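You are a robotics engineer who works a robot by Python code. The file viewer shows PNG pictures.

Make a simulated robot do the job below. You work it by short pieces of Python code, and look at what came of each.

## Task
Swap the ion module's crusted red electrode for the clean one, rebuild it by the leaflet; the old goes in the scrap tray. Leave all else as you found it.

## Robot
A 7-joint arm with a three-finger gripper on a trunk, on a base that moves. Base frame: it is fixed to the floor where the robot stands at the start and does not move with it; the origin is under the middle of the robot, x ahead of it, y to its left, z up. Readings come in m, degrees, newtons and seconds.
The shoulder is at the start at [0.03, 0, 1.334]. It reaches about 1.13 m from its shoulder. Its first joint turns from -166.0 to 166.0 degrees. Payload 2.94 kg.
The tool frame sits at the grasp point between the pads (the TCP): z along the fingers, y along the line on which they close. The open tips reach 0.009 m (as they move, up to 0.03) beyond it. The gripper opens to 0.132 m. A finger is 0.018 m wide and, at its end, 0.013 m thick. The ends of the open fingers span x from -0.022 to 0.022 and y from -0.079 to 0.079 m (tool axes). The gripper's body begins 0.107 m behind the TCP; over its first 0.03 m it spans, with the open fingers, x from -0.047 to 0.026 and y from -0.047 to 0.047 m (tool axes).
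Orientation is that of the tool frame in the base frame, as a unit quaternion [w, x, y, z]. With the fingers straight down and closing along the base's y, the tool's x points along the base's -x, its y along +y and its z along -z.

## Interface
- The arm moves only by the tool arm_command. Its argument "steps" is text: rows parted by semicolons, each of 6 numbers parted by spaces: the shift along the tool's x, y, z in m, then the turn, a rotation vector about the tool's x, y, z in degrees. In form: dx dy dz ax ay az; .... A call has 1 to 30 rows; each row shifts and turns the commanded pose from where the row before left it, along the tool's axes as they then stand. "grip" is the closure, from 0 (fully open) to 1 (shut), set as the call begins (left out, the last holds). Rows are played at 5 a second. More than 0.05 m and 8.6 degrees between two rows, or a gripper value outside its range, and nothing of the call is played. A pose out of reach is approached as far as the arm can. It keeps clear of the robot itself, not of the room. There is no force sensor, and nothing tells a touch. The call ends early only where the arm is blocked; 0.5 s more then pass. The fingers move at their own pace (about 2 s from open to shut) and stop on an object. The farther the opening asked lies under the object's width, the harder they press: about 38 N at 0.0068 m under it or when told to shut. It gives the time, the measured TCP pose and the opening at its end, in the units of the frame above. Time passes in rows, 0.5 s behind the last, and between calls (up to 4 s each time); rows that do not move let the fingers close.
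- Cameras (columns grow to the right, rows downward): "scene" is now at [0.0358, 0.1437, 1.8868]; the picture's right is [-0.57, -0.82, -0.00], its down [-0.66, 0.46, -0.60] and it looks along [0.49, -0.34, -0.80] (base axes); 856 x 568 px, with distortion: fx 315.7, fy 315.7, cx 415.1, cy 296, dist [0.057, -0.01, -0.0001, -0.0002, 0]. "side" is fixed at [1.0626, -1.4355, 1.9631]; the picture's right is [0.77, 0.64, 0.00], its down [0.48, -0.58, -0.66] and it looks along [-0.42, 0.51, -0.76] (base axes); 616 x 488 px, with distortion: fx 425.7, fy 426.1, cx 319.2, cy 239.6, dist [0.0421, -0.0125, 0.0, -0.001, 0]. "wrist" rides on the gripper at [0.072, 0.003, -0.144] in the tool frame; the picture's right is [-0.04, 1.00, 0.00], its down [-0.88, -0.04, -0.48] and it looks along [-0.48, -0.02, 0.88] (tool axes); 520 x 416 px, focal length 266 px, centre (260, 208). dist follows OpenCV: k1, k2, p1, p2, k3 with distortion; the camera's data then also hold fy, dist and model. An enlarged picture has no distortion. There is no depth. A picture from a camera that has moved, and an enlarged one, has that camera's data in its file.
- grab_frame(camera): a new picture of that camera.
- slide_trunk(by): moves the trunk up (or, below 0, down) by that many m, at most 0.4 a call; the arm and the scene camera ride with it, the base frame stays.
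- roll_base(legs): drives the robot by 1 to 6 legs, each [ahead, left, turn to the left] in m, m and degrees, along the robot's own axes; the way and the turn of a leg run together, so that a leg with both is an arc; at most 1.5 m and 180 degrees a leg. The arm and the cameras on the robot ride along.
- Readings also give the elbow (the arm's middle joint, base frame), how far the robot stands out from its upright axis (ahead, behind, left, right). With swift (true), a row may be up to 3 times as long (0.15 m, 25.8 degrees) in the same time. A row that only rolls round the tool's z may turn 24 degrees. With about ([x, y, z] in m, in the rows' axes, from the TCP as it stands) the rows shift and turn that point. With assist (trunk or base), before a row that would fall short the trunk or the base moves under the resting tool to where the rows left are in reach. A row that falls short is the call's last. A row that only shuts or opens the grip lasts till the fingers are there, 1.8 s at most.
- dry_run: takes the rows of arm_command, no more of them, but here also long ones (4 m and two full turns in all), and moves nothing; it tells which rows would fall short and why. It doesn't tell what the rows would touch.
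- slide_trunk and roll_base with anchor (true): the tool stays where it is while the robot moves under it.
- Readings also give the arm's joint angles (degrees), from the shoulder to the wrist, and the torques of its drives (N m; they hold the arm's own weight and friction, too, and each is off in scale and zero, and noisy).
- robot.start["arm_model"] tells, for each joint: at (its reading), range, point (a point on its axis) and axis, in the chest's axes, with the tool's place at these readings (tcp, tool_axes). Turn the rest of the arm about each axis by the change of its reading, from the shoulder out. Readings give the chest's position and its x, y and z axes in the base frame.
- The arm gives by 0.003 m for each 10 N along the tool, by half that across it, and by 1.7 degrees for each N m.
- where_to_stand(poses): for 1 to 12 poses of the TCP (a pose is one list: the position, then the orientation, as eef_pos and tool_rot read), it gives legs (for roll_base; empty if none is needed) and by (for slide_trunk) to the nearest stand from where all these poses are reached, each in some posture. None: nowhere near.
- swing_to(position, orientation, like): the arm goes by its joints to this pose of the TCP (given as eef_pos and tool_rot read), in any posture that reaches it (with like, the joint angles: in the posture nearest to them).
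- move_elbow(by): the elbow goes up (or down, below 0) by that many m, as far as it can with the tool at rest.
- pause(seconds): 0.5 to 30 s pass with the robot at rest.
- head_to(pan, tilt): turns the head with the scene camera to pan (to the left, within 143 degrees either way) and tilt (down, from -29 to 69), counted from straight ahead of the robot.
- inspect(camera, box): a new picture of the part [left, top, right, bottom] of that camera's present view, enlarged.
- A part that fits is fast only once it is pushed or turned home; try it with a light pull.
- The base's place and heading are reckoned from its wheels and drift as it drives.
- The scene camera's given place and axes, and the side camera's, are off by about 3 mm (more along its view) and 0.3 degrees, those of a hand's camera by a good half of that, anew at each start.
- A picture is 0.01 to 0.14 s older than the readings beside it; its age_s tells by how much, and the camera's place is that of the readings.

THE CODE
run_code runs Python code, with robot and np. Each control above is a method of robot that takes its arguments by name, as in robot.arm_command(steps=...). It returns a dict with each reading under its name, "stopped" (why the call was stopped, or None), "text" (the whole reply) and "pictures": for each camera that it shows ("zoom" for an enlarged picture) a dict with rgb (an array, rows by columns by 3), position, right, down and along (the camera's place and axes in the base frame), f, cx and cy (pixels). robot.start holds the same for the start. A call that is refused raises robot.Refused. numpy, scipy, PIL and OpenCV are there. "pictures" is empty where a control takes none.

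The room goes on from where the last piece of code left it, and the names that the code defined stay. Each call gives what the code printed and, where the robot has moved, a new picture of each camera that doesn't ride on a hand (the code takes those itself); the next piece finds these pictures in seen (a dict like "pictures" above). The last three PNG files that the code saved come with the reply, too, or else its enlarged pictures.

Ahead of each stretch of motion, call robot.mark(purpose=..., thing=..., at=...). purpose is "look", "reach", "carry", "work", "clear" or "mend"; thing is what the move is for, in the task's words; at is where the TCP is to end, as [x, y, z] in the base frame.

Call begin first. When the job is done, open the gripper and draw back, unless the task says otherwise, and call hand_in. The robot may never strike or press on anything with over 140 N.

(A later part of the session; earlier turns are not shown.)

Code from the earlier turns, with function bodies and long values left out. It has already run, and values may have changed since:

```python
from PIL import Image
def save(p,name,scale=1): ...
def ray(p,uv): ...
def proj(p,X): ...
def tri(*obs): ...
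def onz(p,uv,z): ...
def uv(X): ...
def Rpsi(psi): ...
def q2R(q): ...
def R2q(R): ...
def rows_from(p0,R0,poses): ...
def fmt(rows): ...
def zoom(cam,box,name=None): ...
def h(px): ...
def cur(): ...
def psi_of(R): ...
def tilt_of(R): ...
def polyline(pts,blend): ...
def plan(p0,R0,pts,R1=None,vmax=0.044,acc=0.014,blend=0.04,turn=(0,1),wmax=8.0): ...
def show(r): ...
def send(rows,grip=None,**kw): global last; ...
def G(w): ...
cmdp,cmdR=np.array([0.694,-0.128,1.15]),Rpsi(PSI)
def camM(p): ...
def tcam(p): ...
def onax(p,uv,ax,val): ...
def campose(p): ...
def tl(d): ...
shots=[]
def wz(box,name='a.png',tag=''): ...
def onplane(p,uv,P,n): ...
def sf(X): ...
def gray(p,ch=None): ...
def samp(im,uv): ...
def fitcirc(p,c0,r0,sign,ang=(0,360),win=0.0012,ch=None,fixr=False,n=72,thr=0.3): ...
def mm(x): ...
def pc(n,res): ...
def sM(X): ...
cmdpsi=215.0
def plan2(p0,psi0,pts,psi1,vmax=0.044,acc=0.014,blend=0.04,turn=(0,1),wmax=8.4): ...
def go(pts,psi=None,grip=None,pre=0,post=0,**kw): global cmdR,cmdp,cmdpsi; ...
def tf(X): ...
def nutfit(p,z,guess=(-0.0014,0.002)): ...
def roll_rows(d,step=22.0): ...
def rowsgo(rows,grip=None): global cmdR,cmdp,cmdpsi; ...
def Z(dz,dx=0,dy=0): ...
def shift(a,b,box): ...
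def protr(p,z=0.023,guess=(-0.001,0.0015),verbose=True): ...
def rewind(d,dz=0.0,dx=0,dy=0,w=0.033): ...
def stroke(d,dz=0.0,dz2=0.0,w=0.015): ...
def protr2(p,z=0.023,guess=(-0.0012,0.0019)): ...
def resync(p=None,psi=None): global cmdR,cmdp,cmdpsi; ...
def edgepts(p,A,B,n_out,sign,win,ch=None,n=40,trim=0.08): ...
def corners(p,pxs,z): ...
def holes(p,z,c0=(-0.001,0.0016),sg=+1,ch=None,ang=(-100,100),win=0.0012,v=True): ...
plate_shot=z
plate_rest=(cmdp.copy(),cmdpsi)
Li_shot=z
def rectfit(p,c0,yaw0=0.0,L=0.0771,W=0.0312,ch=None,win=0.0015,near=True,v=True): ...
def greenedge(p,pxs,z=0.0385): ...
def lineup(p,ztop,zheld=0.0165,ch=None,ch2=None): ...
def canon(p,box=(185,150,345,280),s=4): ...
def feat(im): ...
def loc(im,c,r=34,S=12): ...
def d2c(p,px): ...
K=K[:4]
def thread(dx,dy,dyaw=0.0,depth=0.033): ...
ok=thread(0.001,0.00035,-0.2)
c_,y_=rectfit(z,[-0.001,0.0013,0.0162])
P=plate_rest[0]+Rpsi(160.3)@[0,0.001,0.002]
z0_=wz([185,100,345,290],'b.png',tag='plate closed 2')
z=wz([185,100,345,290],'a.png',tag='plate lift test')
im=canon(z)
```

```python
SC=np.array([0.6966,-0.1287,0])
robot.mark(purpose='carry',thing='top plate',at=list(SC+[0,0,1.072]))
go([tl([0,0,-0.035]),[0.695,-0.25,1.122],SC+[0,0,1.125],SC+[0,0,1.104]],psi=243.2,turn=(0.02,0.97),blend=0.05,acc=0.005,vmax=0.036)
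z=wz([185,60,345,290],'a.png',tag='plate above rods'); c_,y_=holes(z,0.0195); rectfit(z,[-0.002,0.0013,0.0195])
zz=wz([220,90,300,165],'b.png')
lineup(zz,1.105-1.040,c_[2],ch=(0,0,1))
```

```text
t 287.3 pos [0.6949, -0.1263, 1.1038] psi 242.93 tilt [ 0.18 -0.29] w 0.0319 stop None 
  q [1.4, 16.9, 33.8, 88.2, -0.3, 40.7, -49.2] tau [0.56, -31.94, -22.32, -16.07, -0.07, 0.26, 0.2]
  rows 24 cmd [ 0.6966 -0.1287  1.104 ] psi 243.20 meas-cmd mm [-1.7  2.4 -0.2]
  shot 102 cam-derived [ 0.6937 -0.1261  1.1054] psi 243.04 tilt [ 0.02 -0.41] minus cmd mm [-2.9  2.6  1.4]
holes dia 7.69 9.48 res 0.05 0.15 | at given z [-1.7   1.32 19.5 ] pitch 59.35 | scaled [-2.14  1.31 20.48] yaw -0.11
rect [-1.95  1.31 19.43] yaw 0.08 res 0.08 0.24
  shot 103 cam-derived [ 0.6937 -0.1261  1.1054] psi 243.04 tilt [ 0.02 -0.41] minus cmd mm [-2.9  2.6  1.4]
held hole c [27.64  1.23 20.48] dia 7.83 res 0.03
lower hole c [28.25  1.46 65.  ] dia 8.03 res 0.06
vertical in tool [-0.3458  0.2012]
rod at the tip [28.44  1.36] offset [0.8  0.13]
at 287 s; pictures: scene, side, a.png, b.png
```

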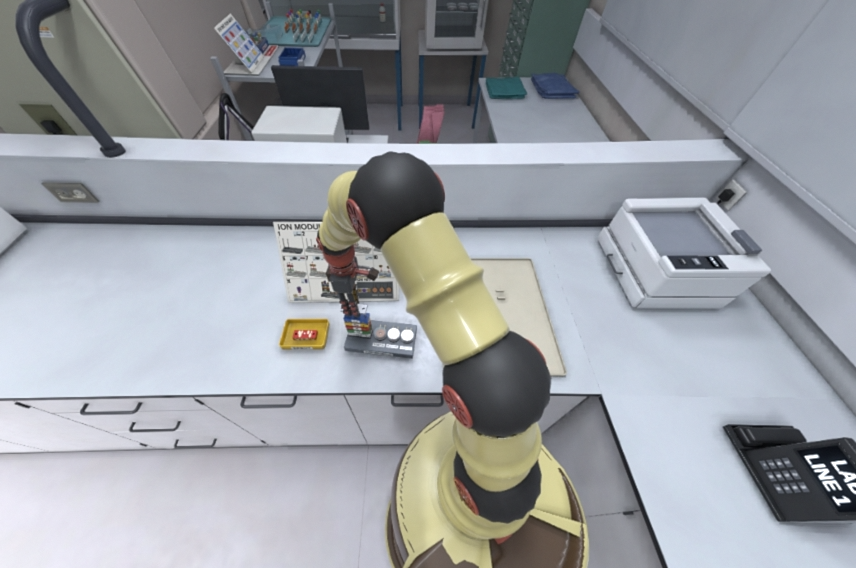

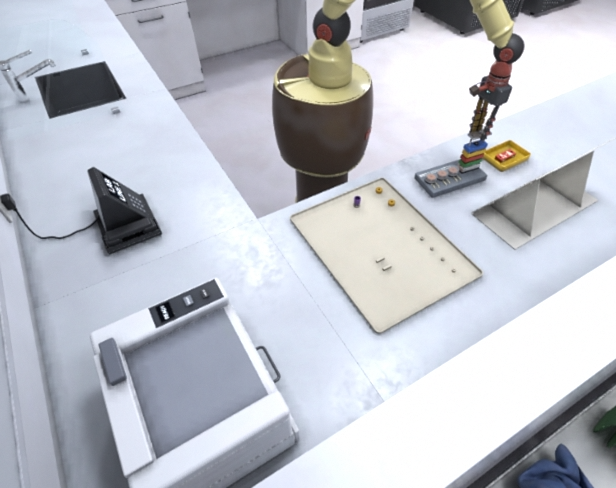

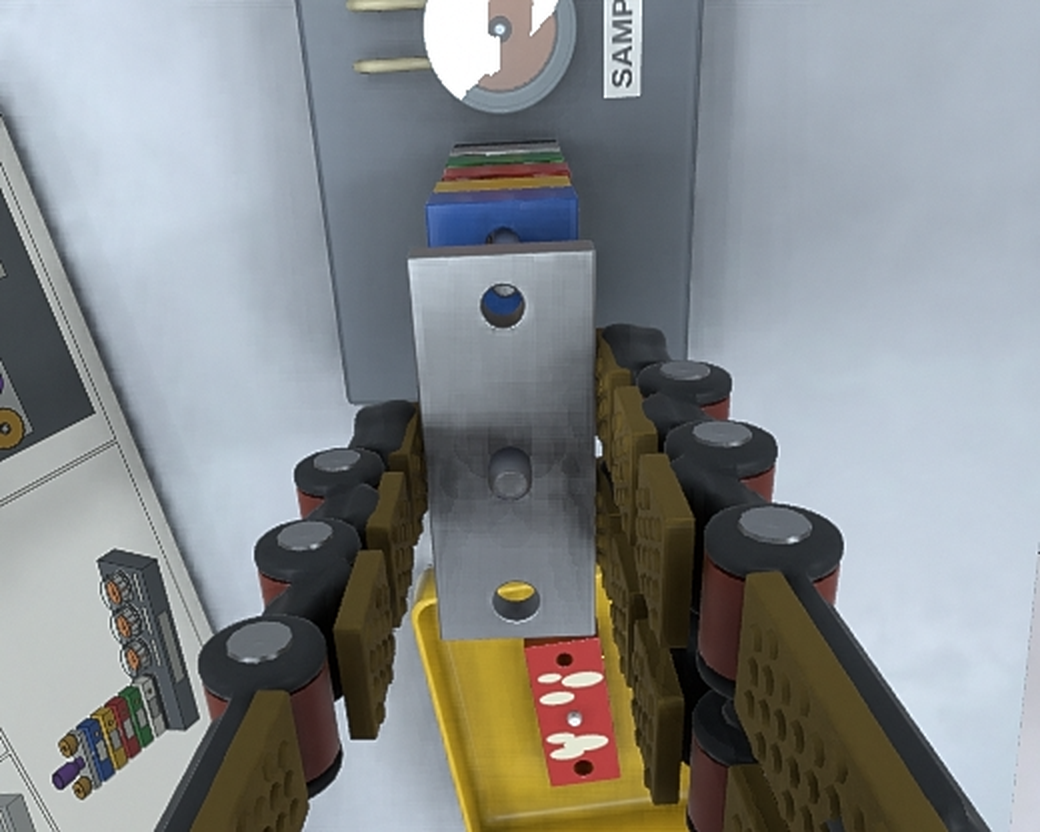

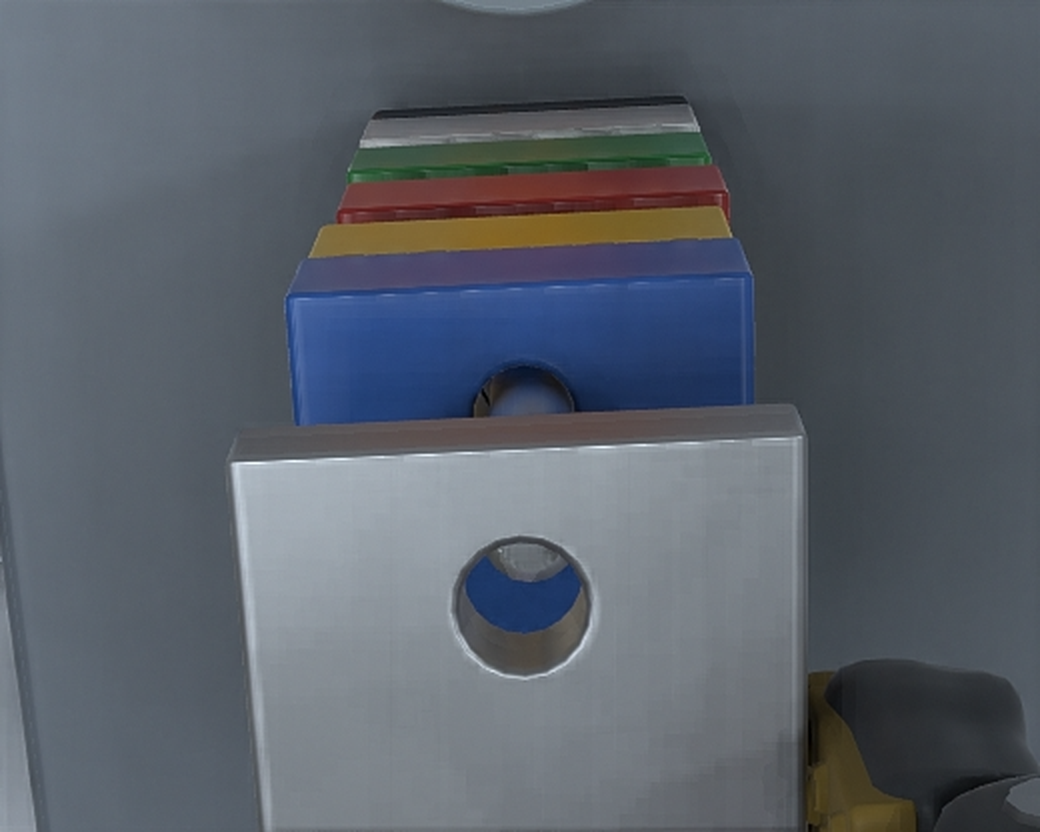

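```python
ok=thread(0.0004,0.0003,0.0,depth=0.032)
z=wz([185,100,345,280],'a.png',tag='plate seated'); rectfit(z,[-0.002,0.0013,0.0195]); holes(z,0.0195)
im=np.concatenate([plate_shot['rgb'][:350,130:390],z['rgb'][:350,130:390]],1); Image.fromarray(im).resize((1040,700),Image.LANCZOS).save('c.png')
zs=zoom('side',[452,115,502,170],'b.png')
```

```text
t 289.5 pos [0.6921, -0.1271, 1.073] psi 242.93 tilt [ 0.28 -0.23] w 0.0319 stop None 
  q [1.6, 19.1, 35.3, 87.8, -0.2, 37.5, -49.5] tau [1.9, -31.39, -21.59, -15.33, -0.15, 0.51, 0.25]
  rows 9 cmd [ 0.6962 -0.1289  1.072 ] psi 243.20 meas-cmd mm [-4.1  1.8  1. ] dpsi -0.27
  shot 104 cam-derived [ 0.6935 -0.1268  1.0736] psi 242.97 tilt [ 0.14 -0.21] minus cmd mm [-2.6  2.2  1.6]
rect [-1.91  1.34 19.2 ] yaw -0.10 res 0.06 0.21
holes dia 7.72 9.47 res 0.04 0.04 | at given z [-2.06  1.34 19.5 ] pitch 59.83 | scaled [-1.89  1.35 19.13] yaw -0.15
at 289 s; pictures: scene, side, a.png, c.png, b.png
```

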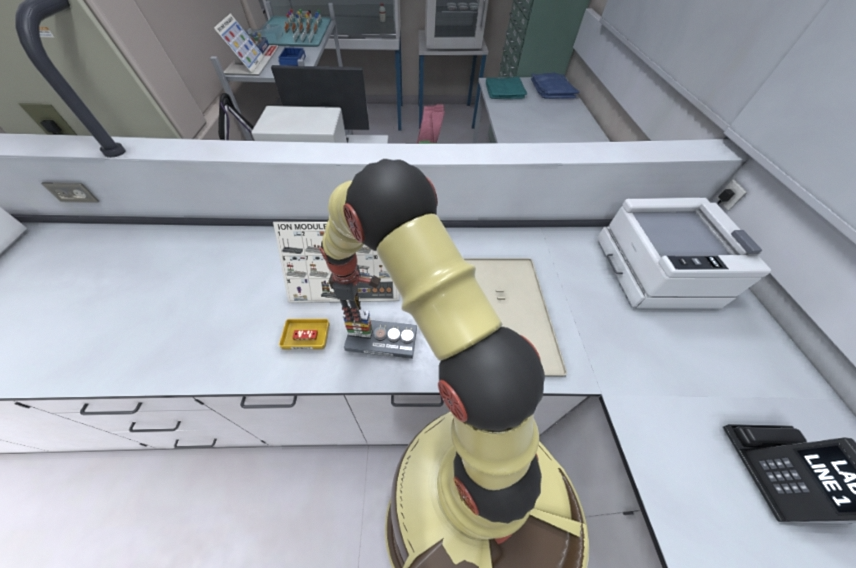

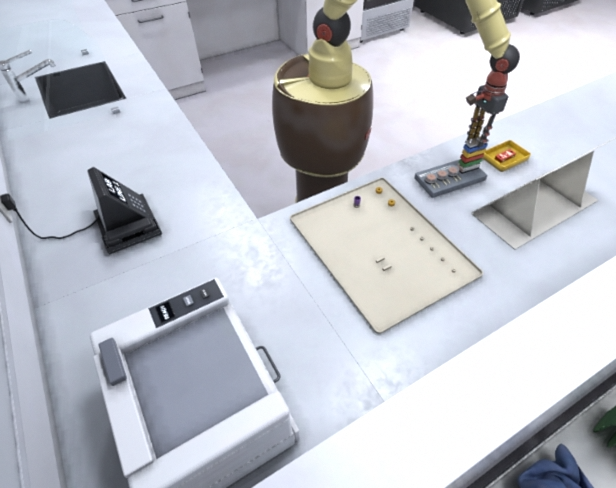

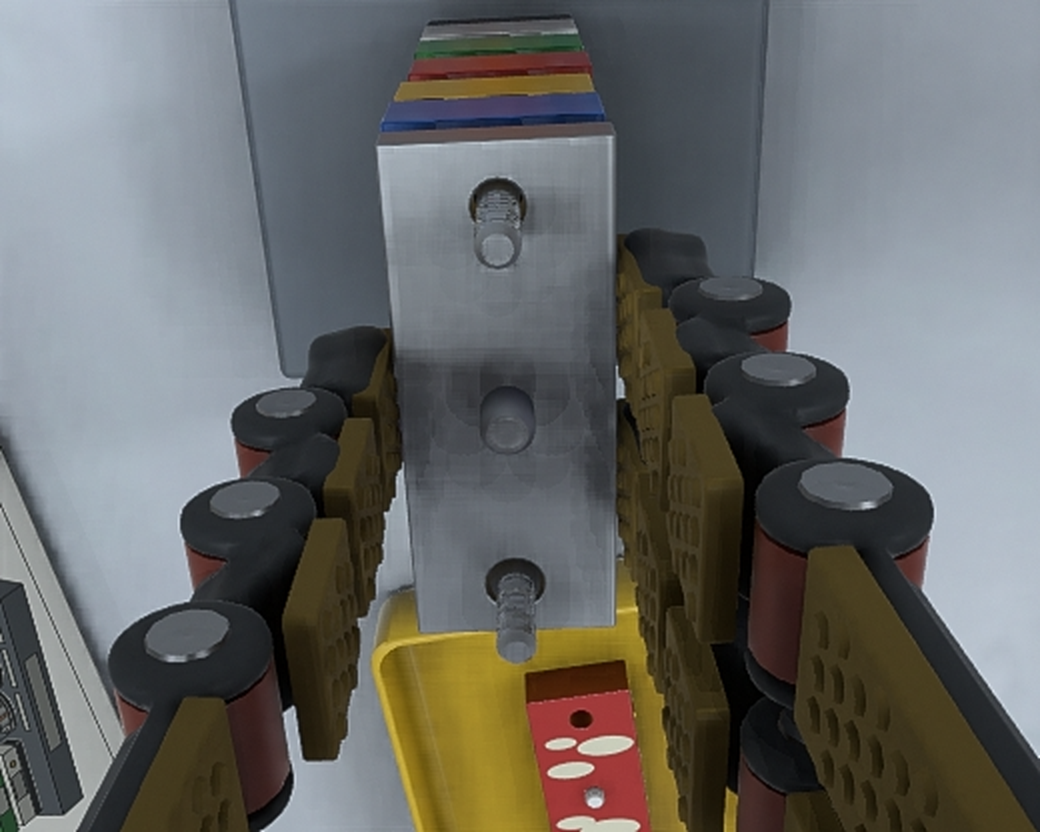

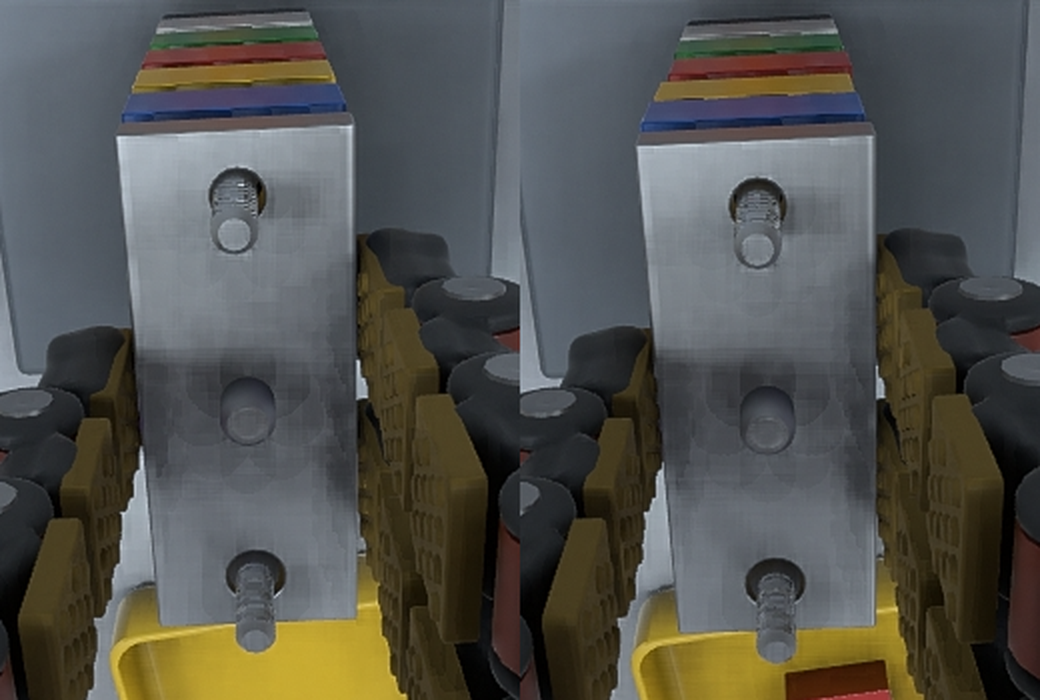

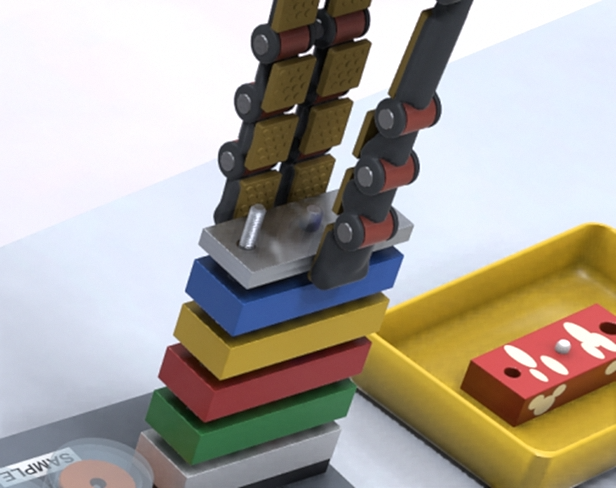

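```python
robot.mark(purpose='clear',thing='top plate',at=[cmdp[0],cmdp[1],1.12])
send([Z(0)],grip=G(0.042))
z=wz([185,100,345,280],'b.png',tag='plate seated released'); holes(z,0.0185); plate_final=z
P=np.array([0.569,-0.4425,0.9392])
robot.mark(purpose='reach',thing='left thumb nut',at=list(P))
go([[cmdp[0],cmdp[1],1.135],[0.665,-0.21,1.125],P+[0,0,0.08],P],psi=280,turn=(0.12,0.96),blend=0.04,acc=0.009)
z=wz([200,115,330,235],'a.png',tag='at nut L rest')
def nuthole(p,z=0.023,win=0.0025):
    T=tcam(p); a=fitcirc(T,[-0.001,0.0018,z],0.0034,+1,win=win,ch=(1,0,-1),fixr=True); a=fitcirc(T,a[0],0.0034,+1,win=0.0007,ch=(1,0,-1)); pc('nut hole',a)
    b=fitcirc(T,a[0],0.0122,0,win=0.001,ang=(60,300),ch=(1,0,-1)); pc('nut rim',b); return a[0]
nuthole(z)
```

```text
t 290.2 pos [0.6932, -0.1271, 1.0726] psi 242.93 tilt [ 0.28 -0.23] w 0.0419 stop None 
  q [1.6, 19.1, 35.3, 87.8, -0.3, 37.5, -49.4] tau [-0.77, -30.23, -22.13, -13.78, -0.07, 0.26, 0.19]
  shot 105 cam-derived [ 0.6907 -0.1262  1.0717] psi 243.02 tilt [-0.05 -0.34] minus cmd mm [-5.4  2.8 -0.3]
holes dia 5.94 9.02 res 0.19 0.04 | at given z [-1.23  1.04 18.5 ] pitch 63.5 | scaled [3.15 1.16 8.77] yaw 0.37
t 294.3 pos [0.5663, -0.4393, 0.9396] psi 280.14 tilt [ 0.18 -0.15] w 0.0419 stop None 
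  q [37.6, 20.4, 47.1, 95.6, 0.1, 16.4, -122.8] tau [-1.12, -28.83, -18.65, -7.35, -0.07, 0.02, 0.17]
  rows 15 cmd [ 0.569  -0.4425  0.9392] psi 280.00 meas-cmd mm [-2.7  3.2  0.4]
  shot 106 cam-derived [ 0.5674 -0.4376  0.9397] psi 280.03 tilt [ 0.3  -0.18] minus cmd mm [-1.6  4.9  0.5]
nut hole c [ 0.18  1.46 23.  ] dia 6.68 res 0.04
nut rim c [ 0.5   1.44 23.  ] dia 24.36 res 0.12
at 294 s; pictures: scene, side, b.png, a.png
```

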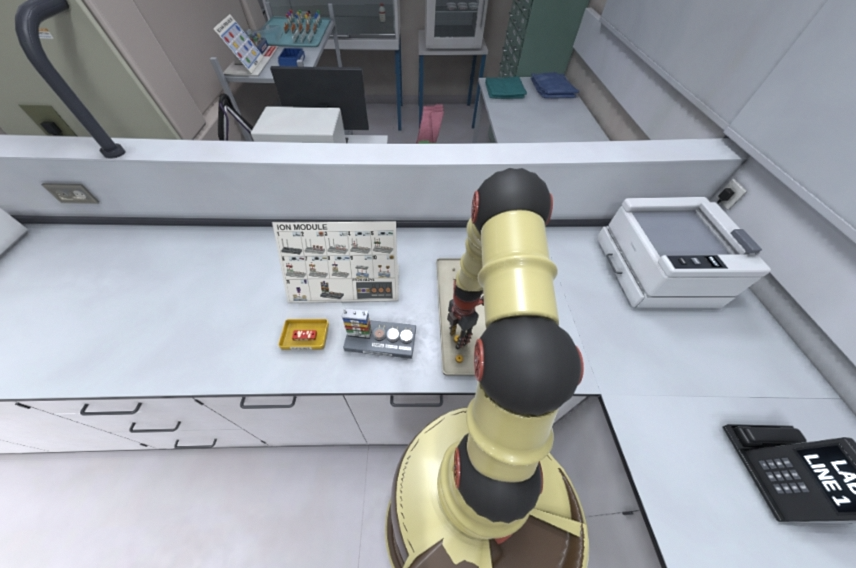

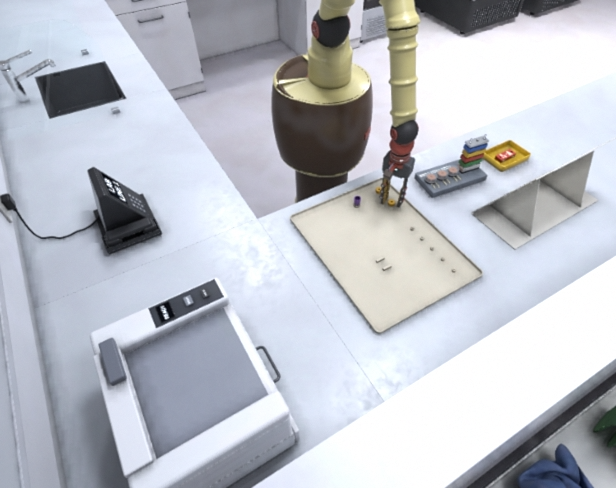

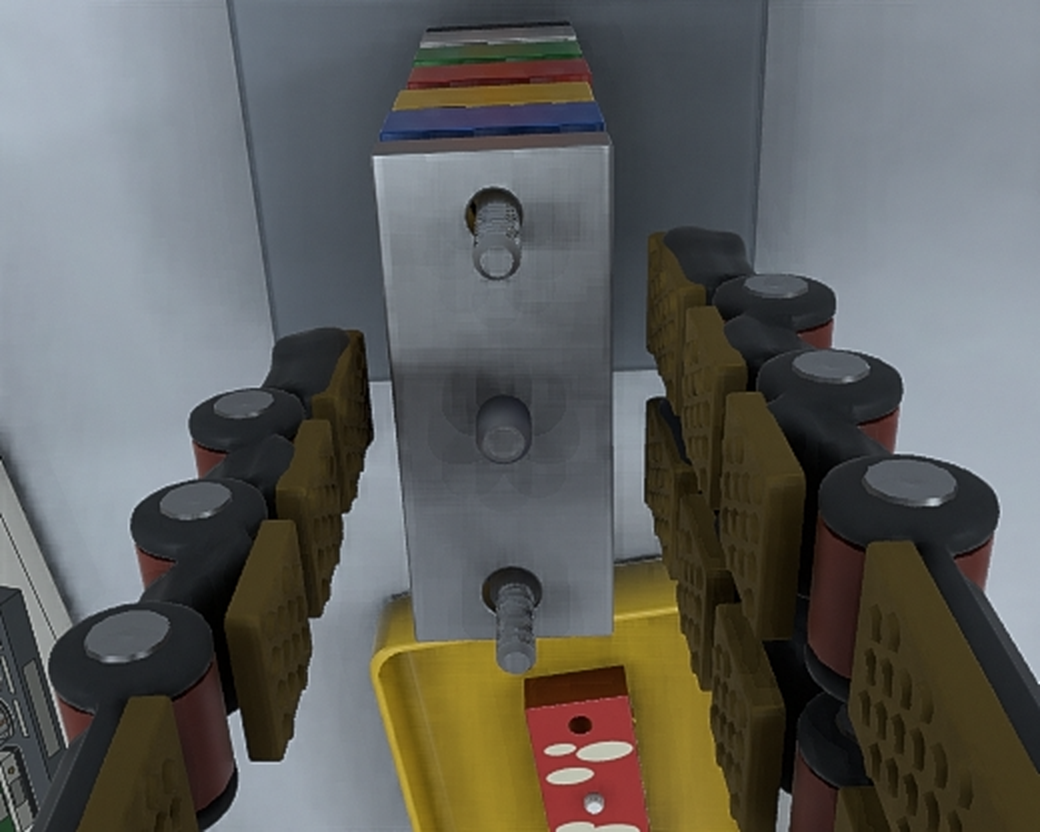

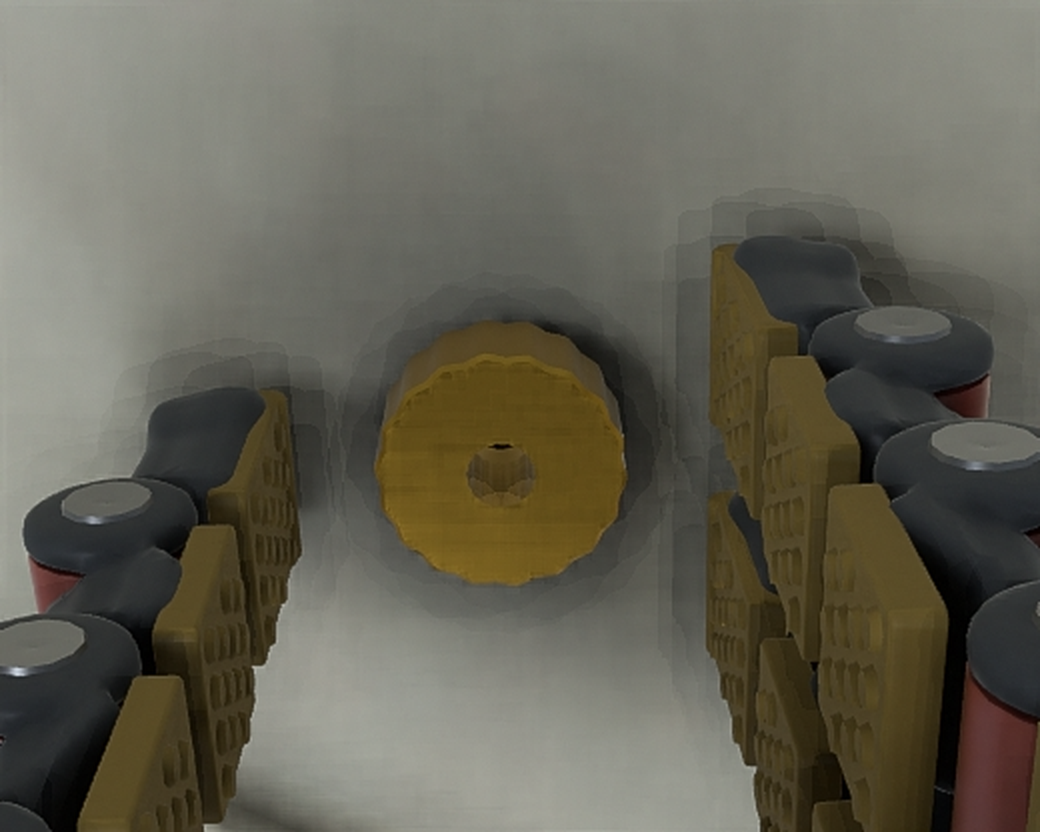

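```python
import inspect as _i
print(cmdp,cmdpsi)
p=wz([200,115,330,235],'n0.png','n0')
```

```text
[ 0.569  -0.4425  0.9392] 280
  shot 107 cam-derived [ 0.5674 -0.4376  0.9397] psi 280.03 tilt [ 0.3  -0.18] minus cmd mm [-1.6  4.9  0.5]
at 294 s; pictures: n0.png
```

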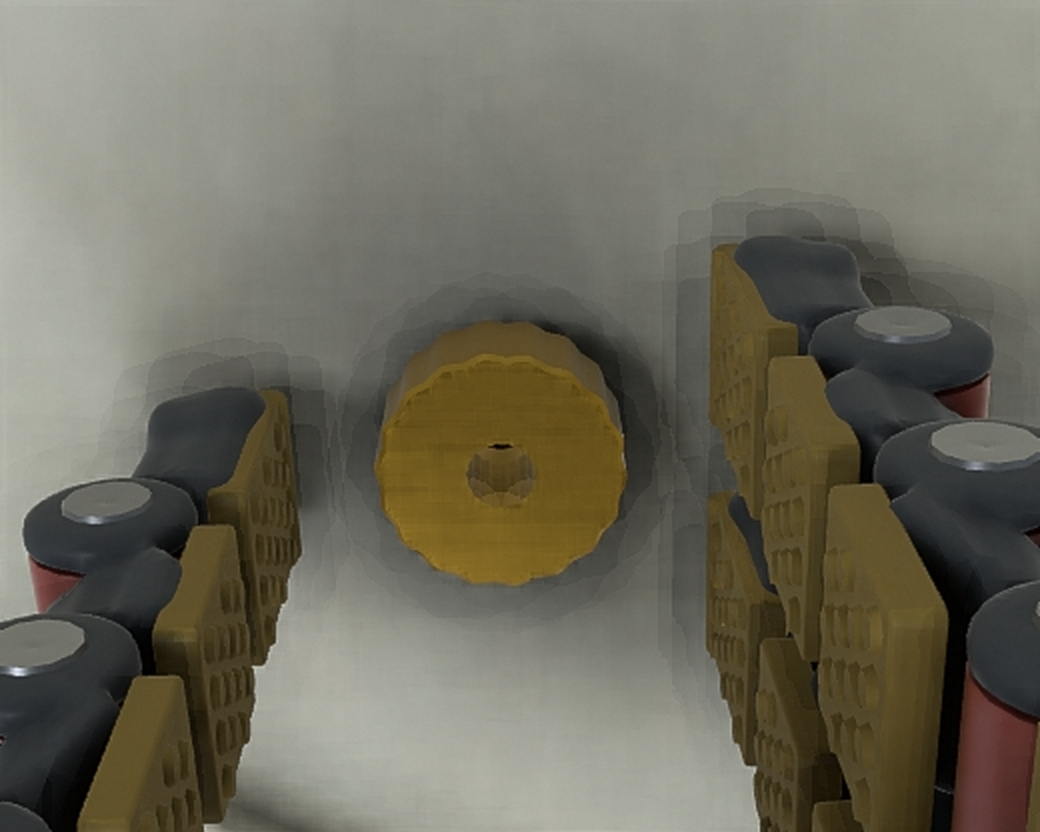

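```python
nuthole(p)
r=rowsgo([Z(0,0.0012,-0.0003)]+[Z(0)]*5,grip=G(0.015))
p=wz([200,115,330,235],'n1.png','nutL closed'); nuthole(p)
robot.mark(purpose='carry',thing='left thumb nut',at=[0.7102,-0.1014,1.0945])
r=go([tl([0,0,-0.015])],acc=0.001,vmax=0.003)
p=wz([200,115,330,235],'n2.png','nutL lifted'); nuthole(p)
print(r['joint_angles'] if 'joint_angles' in r else r.keys())
```

```text
nut hole c [ 0.19  1.45 23.  ] dia 6.66 res 0.03
nut rim c [ 0.5   1.44 23.  ] dia 24.38 res 0.12
t 296.1 pos [0.5665, -0.4418, 0.9408] psi 280.14 tilt [ 0.09 -0.07] w 0.0237 stop None 
  q [37.8, 20.6, 47.0, 95.4, 0.2, 16.7, -123.1] tau [0.23, -28.44, -18.82, -7.2, 0.11, 0.24, 0.12]
  rows 6 cmd [ 0.5695 -0.4436  0.9392] psi 280.00 meas-cmd mm [-3.   1.8  1.6] dpsi 0.14
  shot 108 cam-derived [ 0.5683 -0.4404  0.9402] psi 280.00 tilt [ 0.14 -0.12] minus cmd mm [-1.2  3.2  1. ]
nut hole c [-0.5   2.03 23.  ] dia 6.68 res 0.04
nut rim c [-0.38  2.01 23.  ] dia 24.22 res 0.1
t 297.6 pos [0.5671, -0.4409, 0.9554] psi 280.14 tilt [ 0.09 -0.07] w 0.0237 stop None 
  q [37.8, 18.9, 46.4, 96.5, 0.2, 17.8, -123.1] tau [-0.67, -27.16, -18.63, -7.99, 0.03, 0.21, 0.29]
  rows 7 cmd [ 0.5695 -0.4436  0.9542] psi 280.00 meas-cmd mm [-2.4  2.7  1.2]
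  shot 109 cam-derived [ 0.5664 -0.4404  0.9553] psi 280.12 tilt [ 0.13 -0.2 ] minus cmd mm [-3.1  3.2  1.1]
nut hole c [-0.48  2.04 23.  ] dia 6.69 res 0.04
nut rim c [-0.36  2.02 23.  ] dia 24.27 res 0.1
dict_keys(['stopped', 'text', 't', 'eef_pos', 'tool_rot', 'width', 'joint angles', 'joint torques', 'elbow', "joints allow a turn about the tool's z of", 'trunk travel left (down, up)', 'robot x, y, heading', 'stands out', 'chest position', 'chest axes', 'head pan, tilt', 'pictures'])
at 298 s; pictures: scene, side, n1.png, n2.png
```

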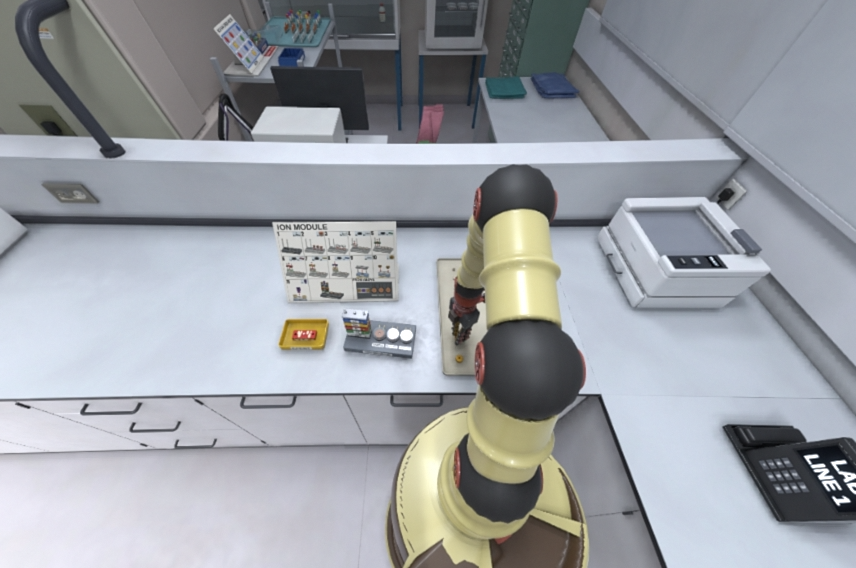

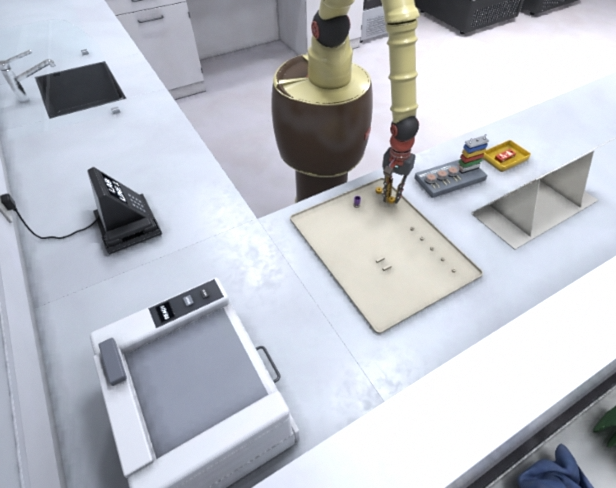

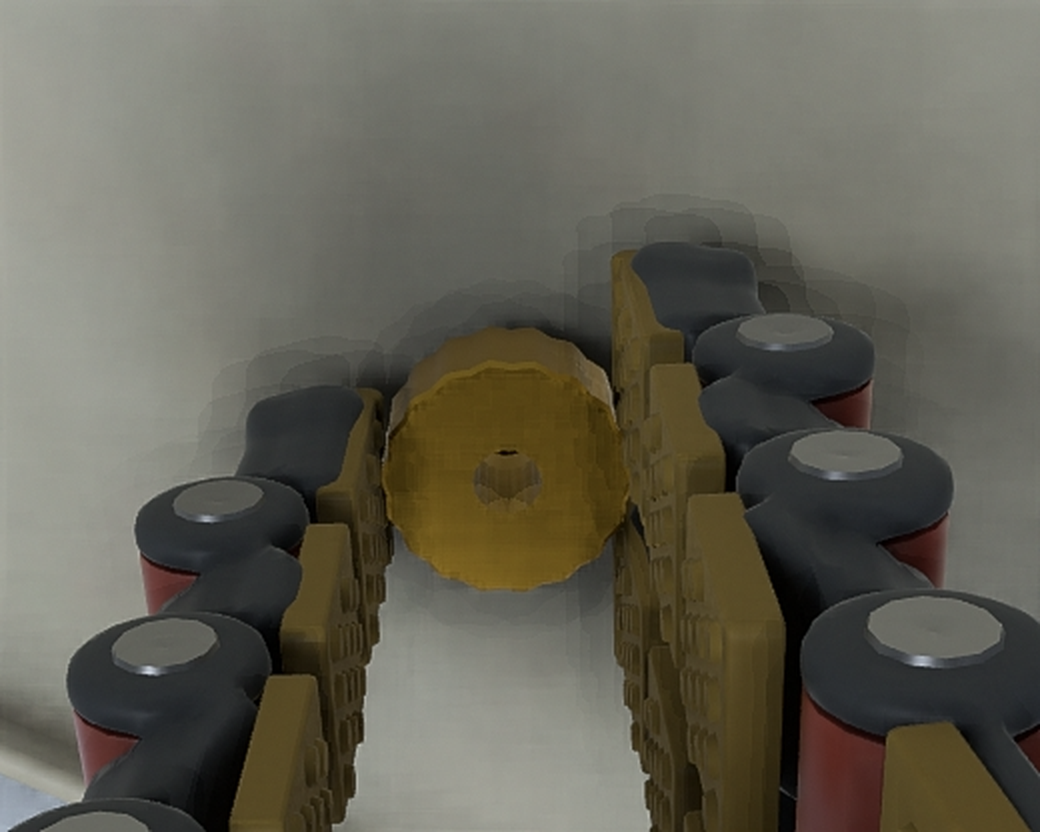

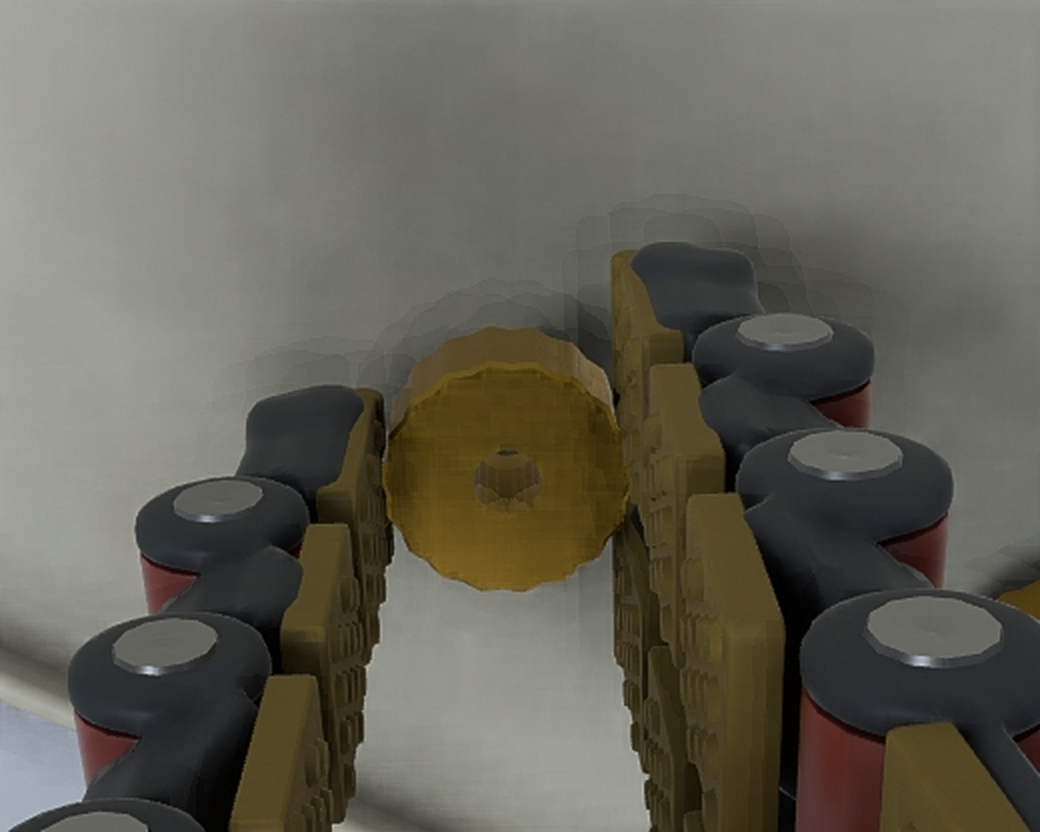

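```python
for i,s in enumerate(shots):
    tag,pp,cp,cR,l=s
    print(i,tag,cp.round(4),'psi %.1f'%psi_of(cR),'meas',np.round(l['eef_pos'],4),'w',l['width'],'t',l['t'])
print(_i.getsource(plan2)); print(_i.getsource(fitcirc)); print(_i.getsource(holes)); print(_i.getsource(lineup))
```

```text
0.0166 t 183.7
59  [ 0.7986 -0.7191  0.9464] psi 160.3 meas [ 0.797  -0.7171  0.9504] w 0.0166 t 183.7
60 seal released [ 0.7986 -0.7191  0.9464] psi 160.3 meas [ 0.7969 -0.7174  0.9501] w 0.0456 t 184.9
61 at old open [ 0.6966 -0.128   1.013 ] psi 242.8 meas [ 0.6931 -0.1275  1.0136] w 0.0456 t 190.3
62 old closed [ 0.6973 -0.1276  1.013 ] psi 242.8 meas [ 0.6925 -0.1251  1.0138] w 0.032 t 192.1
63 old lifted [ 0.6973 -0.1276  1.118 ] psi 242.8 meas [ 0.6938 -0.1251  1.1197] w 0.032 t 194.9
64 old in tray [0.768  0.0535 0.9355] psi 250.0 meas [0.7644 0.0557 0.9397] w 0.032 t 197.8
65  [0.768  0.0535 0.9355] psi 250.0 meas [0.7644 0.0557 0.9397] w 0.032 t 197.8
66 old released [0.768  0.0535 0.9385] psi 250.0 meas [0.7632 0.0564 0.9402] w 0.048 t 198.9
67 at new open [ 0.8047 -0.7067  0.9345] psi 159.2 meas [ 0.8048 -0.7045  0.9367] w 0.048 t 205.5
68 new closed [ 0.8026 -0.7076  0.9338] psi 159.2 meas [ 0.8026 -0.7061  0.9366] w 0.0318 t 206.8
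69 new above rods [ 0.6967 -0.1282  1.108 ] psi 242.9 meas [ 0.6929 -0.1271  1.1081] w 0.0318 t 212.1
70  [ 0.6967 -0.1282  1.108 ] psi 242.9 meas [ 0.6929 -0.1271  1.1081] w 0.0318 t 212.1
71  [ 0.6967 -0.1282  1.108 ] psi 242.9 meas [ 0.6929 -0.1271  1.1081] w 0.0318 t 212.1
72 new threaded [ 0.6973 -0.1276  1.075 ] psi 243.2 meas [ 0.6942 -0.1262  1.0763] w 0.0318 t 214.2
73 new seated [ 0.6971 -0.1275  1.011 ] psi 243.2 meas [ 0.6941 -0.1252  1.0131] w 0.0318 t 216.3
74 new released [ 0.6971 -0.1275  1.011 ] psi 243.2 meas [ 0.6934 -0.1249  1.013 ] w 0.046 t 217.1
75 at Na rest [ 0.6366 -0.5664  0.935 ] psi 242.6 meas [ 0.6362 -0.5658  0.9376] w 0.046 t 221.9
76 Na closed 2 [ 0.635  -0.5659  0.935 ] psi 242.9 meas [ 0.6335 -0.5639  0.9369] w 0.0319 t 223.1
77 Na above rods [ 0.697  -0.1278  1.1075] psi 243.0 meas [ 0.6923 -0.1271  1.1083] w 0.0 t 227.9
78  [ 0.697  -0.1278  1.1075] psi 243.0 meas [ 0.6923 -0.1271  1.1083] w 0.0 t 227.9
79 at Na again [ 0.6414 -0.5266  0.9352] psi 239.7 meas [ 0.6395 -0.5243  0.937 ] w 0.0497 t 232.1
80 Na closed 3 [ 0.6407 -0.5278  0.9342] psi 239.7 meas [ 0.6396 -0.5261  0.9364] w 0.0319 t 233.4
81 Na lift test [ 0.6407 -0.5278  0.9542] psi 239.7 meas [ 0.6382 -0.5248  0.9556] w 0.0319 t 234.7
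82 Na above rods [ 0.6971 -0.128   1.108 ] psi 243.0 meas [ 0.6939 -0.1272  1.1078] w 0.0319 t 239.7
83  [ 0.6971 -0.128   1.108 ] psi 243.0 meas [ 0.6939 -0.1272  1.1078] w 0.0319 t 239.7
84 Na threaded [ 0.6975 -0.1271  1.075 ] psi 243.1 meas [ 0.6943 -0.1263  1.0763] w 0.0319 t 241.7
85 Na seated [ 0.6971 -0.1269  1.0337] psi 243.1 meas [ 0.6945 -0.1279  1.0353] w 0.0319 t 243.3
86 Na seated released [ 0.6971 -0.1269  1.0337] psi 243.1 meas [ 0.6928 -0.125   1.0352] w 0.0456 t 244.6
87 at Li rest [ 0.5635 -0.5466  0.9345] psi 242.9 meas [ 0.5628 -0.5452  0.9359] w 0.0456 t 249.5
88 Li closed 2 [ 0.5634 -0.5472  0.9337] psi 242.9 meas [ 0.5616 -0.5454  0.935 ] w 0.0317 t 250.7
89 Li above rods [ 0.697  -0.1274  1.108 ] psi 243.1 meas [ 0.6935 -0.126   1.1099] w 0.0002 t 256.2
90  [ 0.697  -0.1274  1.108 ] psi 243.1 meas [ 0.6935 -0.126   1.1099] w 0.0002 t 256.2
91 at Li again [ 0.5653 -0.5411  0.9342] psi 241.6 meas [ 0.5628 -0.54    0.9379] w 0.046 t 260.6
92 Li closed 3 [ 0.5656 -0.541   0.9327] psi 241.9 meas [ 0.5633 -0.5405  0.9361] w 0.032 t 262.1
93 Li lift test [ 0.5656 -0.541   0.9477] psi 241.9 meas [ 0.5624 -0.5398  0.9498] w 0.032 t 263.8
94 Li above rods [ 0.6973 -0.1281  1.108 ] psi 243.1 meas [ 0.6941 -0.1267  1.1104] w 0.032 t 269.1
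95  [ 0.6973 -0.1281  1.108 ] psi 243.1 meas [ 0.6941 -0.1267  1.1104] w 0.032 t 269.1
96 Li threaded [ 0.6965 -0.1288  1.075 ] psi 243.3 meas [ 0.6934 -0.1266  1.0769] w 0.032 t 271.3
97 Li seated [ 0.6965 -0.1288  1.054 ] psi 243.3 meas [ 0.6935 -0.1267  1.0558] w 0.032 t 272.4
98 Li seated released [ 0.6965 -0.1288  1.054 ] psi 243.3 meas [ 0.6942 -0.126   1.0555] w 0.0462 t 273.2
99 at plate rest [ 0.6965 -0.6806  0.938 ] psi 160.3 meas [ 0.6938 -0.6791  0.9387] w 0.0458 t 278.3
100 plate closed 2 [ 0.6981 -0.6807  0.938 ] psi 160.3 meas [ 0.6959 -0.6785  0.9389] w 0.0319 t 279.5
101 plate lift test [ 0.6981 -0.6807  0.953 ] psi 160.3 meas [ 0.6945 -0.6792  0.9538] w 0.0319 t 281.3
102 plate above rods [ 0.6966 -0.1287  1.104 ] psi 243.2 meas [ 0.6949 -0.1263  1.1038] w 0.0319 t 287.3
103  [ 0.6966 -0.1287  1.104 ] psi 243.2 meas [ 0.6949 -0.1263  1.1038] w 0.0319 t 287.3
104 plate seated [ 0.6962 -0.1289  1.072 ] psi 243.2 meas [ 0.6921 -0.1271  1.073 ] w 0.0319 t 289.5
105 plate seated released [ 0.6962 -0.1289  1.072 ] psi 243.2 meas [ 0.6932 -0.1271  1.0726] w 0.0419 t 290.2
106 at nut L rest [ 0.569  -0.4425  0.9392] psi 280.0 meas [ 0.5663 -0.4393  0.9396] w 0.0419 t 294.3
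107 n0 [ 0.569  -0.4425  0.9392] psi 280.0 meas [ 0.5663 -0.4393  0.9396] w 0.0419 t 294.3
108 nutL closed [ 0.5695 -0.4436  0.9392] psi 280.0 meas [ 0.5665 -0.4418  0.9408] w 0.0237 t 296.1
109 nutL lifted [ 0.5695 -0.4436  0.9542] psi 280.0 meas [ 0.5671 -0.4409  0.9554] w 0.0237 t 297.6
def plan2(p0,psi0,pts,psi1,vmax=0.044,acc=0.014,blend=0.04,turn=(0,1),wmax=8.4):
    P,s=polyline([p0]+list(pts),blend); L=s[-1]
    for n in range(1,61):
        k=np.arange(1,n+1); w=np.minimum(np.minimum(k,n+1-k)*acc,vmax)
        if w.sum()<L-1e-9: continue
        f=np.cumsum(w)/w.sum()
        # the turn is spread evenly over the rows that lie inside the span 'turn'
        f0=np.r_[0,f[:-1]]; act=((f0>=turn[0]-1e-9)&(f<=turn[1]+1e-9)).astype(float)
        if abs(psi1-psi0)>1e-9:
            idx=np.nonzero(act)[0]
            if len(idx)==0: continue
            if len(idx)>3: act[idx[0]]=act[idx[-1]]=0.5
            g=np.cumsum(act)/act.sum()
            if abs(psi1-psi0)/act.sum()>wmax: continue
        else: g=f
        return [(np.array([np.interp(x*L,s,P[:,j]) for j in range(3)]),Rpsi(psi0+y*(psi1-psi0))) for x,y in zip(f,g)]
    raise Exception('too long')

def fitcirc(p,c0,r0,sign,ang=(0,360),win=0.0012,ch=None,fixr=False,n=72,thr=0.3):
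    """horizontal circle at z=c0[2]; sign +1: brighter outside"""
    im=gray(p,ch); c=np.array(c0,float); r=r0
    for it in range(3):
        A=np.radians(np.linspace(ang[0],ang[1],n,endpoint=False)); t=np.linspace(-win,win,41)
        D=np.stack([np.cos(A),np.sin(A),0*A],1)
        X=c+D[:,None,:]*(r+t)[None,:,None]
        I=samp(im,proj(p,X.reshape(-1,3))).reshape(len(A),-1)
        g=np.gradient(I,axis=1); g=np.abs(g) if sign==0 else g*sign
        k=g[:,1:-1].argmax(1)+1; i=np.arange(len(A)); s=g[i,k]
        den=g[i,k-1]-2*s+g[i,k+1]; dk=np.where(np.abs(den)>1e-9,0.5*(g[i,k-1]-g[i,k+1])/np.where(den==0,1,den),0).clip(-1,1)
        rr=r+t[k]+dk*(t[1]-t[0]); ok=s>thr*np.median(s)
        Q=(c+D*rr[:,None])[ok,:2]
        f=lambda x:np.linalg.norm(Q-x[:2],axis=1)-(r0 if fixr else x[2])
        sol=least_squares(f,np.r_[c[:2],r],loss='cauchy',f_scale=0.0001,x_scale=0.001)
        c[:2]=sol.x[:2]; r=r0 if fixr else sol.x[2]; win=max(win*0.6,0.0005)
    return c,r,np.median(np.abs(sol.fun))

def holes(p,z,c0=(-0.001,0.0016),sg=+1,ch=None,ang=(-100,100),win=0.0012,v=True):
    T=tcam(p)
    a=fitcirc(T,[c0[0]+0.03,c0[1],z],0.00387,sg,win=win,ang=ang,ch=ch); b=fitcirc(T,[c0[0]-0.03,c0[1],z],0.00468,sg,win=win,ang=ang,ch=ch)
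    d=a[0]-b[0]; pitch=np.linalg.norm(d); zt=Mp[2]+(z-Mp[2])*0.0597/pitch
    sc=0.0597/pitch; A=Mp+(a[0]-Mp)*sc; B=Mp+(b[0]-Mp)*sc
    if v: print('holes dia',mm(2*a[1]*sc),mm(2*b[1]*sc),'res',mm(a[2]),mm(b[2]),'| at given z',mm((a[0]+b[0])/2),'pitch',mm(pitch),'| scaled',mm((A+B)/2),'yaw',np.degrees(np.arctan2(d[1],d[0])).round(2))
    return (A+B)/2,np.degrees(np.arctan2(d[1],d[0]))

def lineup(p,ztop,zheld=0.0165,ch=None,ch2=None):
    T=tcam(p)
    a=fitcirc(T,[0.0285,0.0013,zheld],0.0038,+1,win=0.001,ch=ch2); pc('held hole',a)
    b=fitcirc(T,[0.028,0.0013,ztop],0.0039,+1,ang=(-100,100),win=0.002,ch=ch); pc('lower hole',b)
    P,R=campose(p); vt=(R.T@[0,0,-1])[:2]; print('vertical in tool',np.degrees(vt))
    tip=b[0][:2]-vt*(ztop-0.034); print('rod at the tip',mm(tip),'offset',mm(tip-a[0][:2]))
at 298 s; pictures: none, as the robot has not moved
```

```python
for i,s in enumerate(shots[:36]):
    tag,pp,cp,cR,l=s
    print(i,tag,cp.round(4),'psi %.1f'%psi_of(cR),'meas',np.round(l['eef_pos'],4),'w',l['width'],'t',l['t'],'tau',l['joint torques'][1],l['joint torques'][6])
```

```text
0 above cup [ 0.694 -0.128  1.15 ] psi 242.8 meas [ 0.6923 -0.1277  1.1528] w 0.0445 t 6.9 tau -29.89 0.26
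1 cup open [ 0.6954 -0.1287  1.102 ] psi 242.8 meas [ 0.6933 -0.1264  1.1033] w 0.0445 t 8.3 tau -30.77 0.21
2 cup closed [ 0.6954 -0.1287  1.102 ] psi 242.8 meas [ 0.6949 -0.1269  1.1035] w 0.0213 t 9.7 tau -31.89 0.25
3 cup lifted [ 0.6954 -0.1287  1.127 ] psi 242.8 meas [ 0.6941 -0.1273  1.1286] w 0.0213 t 11.3 tau -30.67 0.25
4 above ring [ 0.4775 -0.523   0.995 ] psi 215.0 meas [ 0.4773 -0.5209  0.9961] w 0.0213 t 15.2 tau -25.48 0.06
5 in ring [ 0.4771 -0.5234  0.9525] psi 215.0 meas [ 0.4767 -0.5226  0.9551] w 0.0213 t 16.6 tau -26.76 0.22
6 cup released [ 0.4771 -0.5234  0.9525] psi 215.0 meas [ 0.4761 -0.523   0.9535] w 0.0355 t 17.4 tau -26.89 0.22
7 above nut R [ 0.6818 -0.1551  1.115 ] psi 31.5 meas [ 0.6803 -0.1526  1.1168] w 0.0355 t 23.4 tau -29.98 0.29
8 at nut R open [ 0.6809 -0.1548  1.0905] psi 31.5 meas [ 0.6781 -0.1528  1.0915] w 0.0355 t 24.6 tau -30.33 0.22
9 nut R closed [ 0.6809 -0.1548  1.0905] psi 31.5 meas [ 0.6797 -0.1519  1.0908] w 0.0232 t 26.1 tau -28.94 0.07
10 nut R 60 [ 0.6809 -0.1548  1.0905] psi 91.5 meas [ 0.6798 -0.1539  1.0923] w 0.0227 t 27.5 tau -28.38 0.06
11 nut R 320 [ 0.6809 -0.1548  1.0915] psi 351.5 meas [ 0.6779 -0.153   1.0921] w 0.023 t 30.8 tau -30.53 0.22
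12  [ 0.6809 -0.1548  1.0915] psi 351.5 meas [ 0.6779 -0.153   1.0921] w 0.023 t 30.8 tau -30.53 0.22
13 nut R pull [ 0.6809 -0.1548  1.0935] psi 351.5 meas [ 0.678  -0.153   1.0922] w 0.023 t 31.3 tau -33.87 0.26
14 nut R rewound [ 0.6809 -0.1548  1.0915] psi 31.5 meas [ 0.6803 -0.1542  1.092 ] w 0.033 t 35.4 tau -29.66 0.12
15 nut R stroke 2 [ 0.6809 -0.1548  1.0943] psi 355.5 meas [ 0.6801 -0.1522  1.0929] w 0.0229 t 39.8 tau -32.19 0.17
16 nut R stroke 3 [ 0.6809 -0.1548  1.0952] psi 355.5 meas [ 0.6791 -0.152   1.0933] w 0.0231 t 48.3 tau -33.08 0.12
17  [ 0.6809 -0.1548  1.0952] psi 355.5 meas [ 0.6791 -0.152   1.0933] w 0.0231 t 48.3 tau -33.08 0.12
18 nut R stroke 4 [ 0.6809 -0.1548  1.0961] psi 355.5 meas [ 0.6787 -0.1524  1.0954] w 0.0232 t 57.0 tau -33.43 0.27
19 nut R stroke [ 0.6809 -0.1548  1.097 ] psi 355.5 meas [ 0.6793 -0.1531  1.0977] w 0.0233 t 65.4 tau -28.69 0.23
20 nut R lifted [ 0.6809 -0.1548  1.119 ] psi 355.5 meas [ 0.6791 -0.1538  1.121 ] w 0.0233 t 66.7 tau -29.72 0.16
21 nut R on mat [ 0.4985 -0.4175  0.9395] psi 200.0 meas [ 0.4966 -0.4174  0.941 ] w 0.0233 t 72.4 tau -25.37 0.08
22 nut R released [ 0.4985 -0.4175  0.9395] psi 200.0 meas [ 0.4976 -0.4183  0.9407] w 0.0345 t 73.3 tau -25.32 0.3
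23 at nut L open [ 0.7083 -0.1016  1.0905] psi 31.5 meas [ 0.7072 -0.1004  1.0918] w 0.0345 t 79.6 tau -32.32 0.17
24 nut L stroke [ 0.7083 -0.1016  1.0914] psi 359.5 meas [ 0.7057 -0.0994  1.0931] w 0.0228 t 84.3 tau -31.01 0.31
25 nut L stroke [ 0.7083 -0.1016  1.0923] psi 359.5 meas [ 0.706  -0.0984  1.0932] w 0.0232 t 93.1 tau -31.46 0.14
26 nut L stroke [ 0.7083 -0.1016  1.0932] psi 359.5 meas [ 0.7065 -0.0975  1.0943] w 0.0232 t 101.9 tau -32.52 0.34
27 nut L stroke [ 0.7083 -0.1016  1.0941] psi 359.5 meas [ 0.7078 -0.0993  1.0948] w 0.0232 t 110.7 tau -31.35 0.22
28 nut L stroke 5 [ 0.7083 -0.1016  1.0971] psi 359.5 meas [ 0.7069 -0.0999  1.0985] w 0.0232 t 119.5 tau -31.78 0.17
29 nut L on mat [ 0.5644 -0.4411  0.9395] psi 255.0 meas [ 0.568  -0.4401  0.9418] w 0.0232 t 124.8 tau -29.44 0.06
30 nut L released [ 0.5644 -0.4411  0.9395] psi 255.0 meas [ 0.5679 -0.4405  0.9416] w 0.0359 t 125.7 tau -28.63 0.18
31 at plate open [ 0.6946 -0.1282  1.073 ] psi 242.8 meas [ 0.692  -0.1274  1.0737] w 0.0461 t 130.3 tau -32.25 0.11
32 plate closed [ 0.6964 -0.1273  1.074 ] psi 242.8 meas [ 0.6936 -0.1247  1.0746] w 0.0319 t 131.1 tau -33.07 0.13
33 plate lifted [ 0.6964 -0.1273  1.116 ] psi 242.8 meas [ 0.6921 -0.1249  1.1177] w 0.0319 t 132.9 tau -30.8 0.08
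34 plate above bars [ 0.6974 -0.6807  0.96  ] psi 160.3 meas [ 0.6961 -0.6796  0.9624] w 0.0319 t 137.4 tau -40.74 0.25
35 plate grip detail [ 0.6974 -0.6807  0.96  ] psi 160.3 meas [ 0.6961 -0.6796  0.9624] w 0.0319 t 137.4 tau -40.74 0.25
at 298 s; pictures: none, as the robot has not moved
```

```python
from PIL import Image
def sv(p,name,k=2):
    im=Image.fromarray(np.asarray(p['rgb']).astype(np.uint8)); im=im.resize((im.width*k,im.height*k),Image.LANCZOS); im.save(name)
sv(shots[20][1],'r20.png'); sv(shots[23][1],'r23.png'); sv(shots[28][1],'r28.png')
for i in (20,23,24,27,28): print(i,shots[i][1]['f'],shots[i][1]['cx'],shots[i][1]['cy'])
```

```text
20 921.6 242.7 322.4
23 921.6 242.7 322.4
24 2513.5 212.7 425.5
27 2513.5 212.7 425.5
28 2513.5 212.7 425.5
at 298 s; pictures: r20.png, r23.png, r28.png
```

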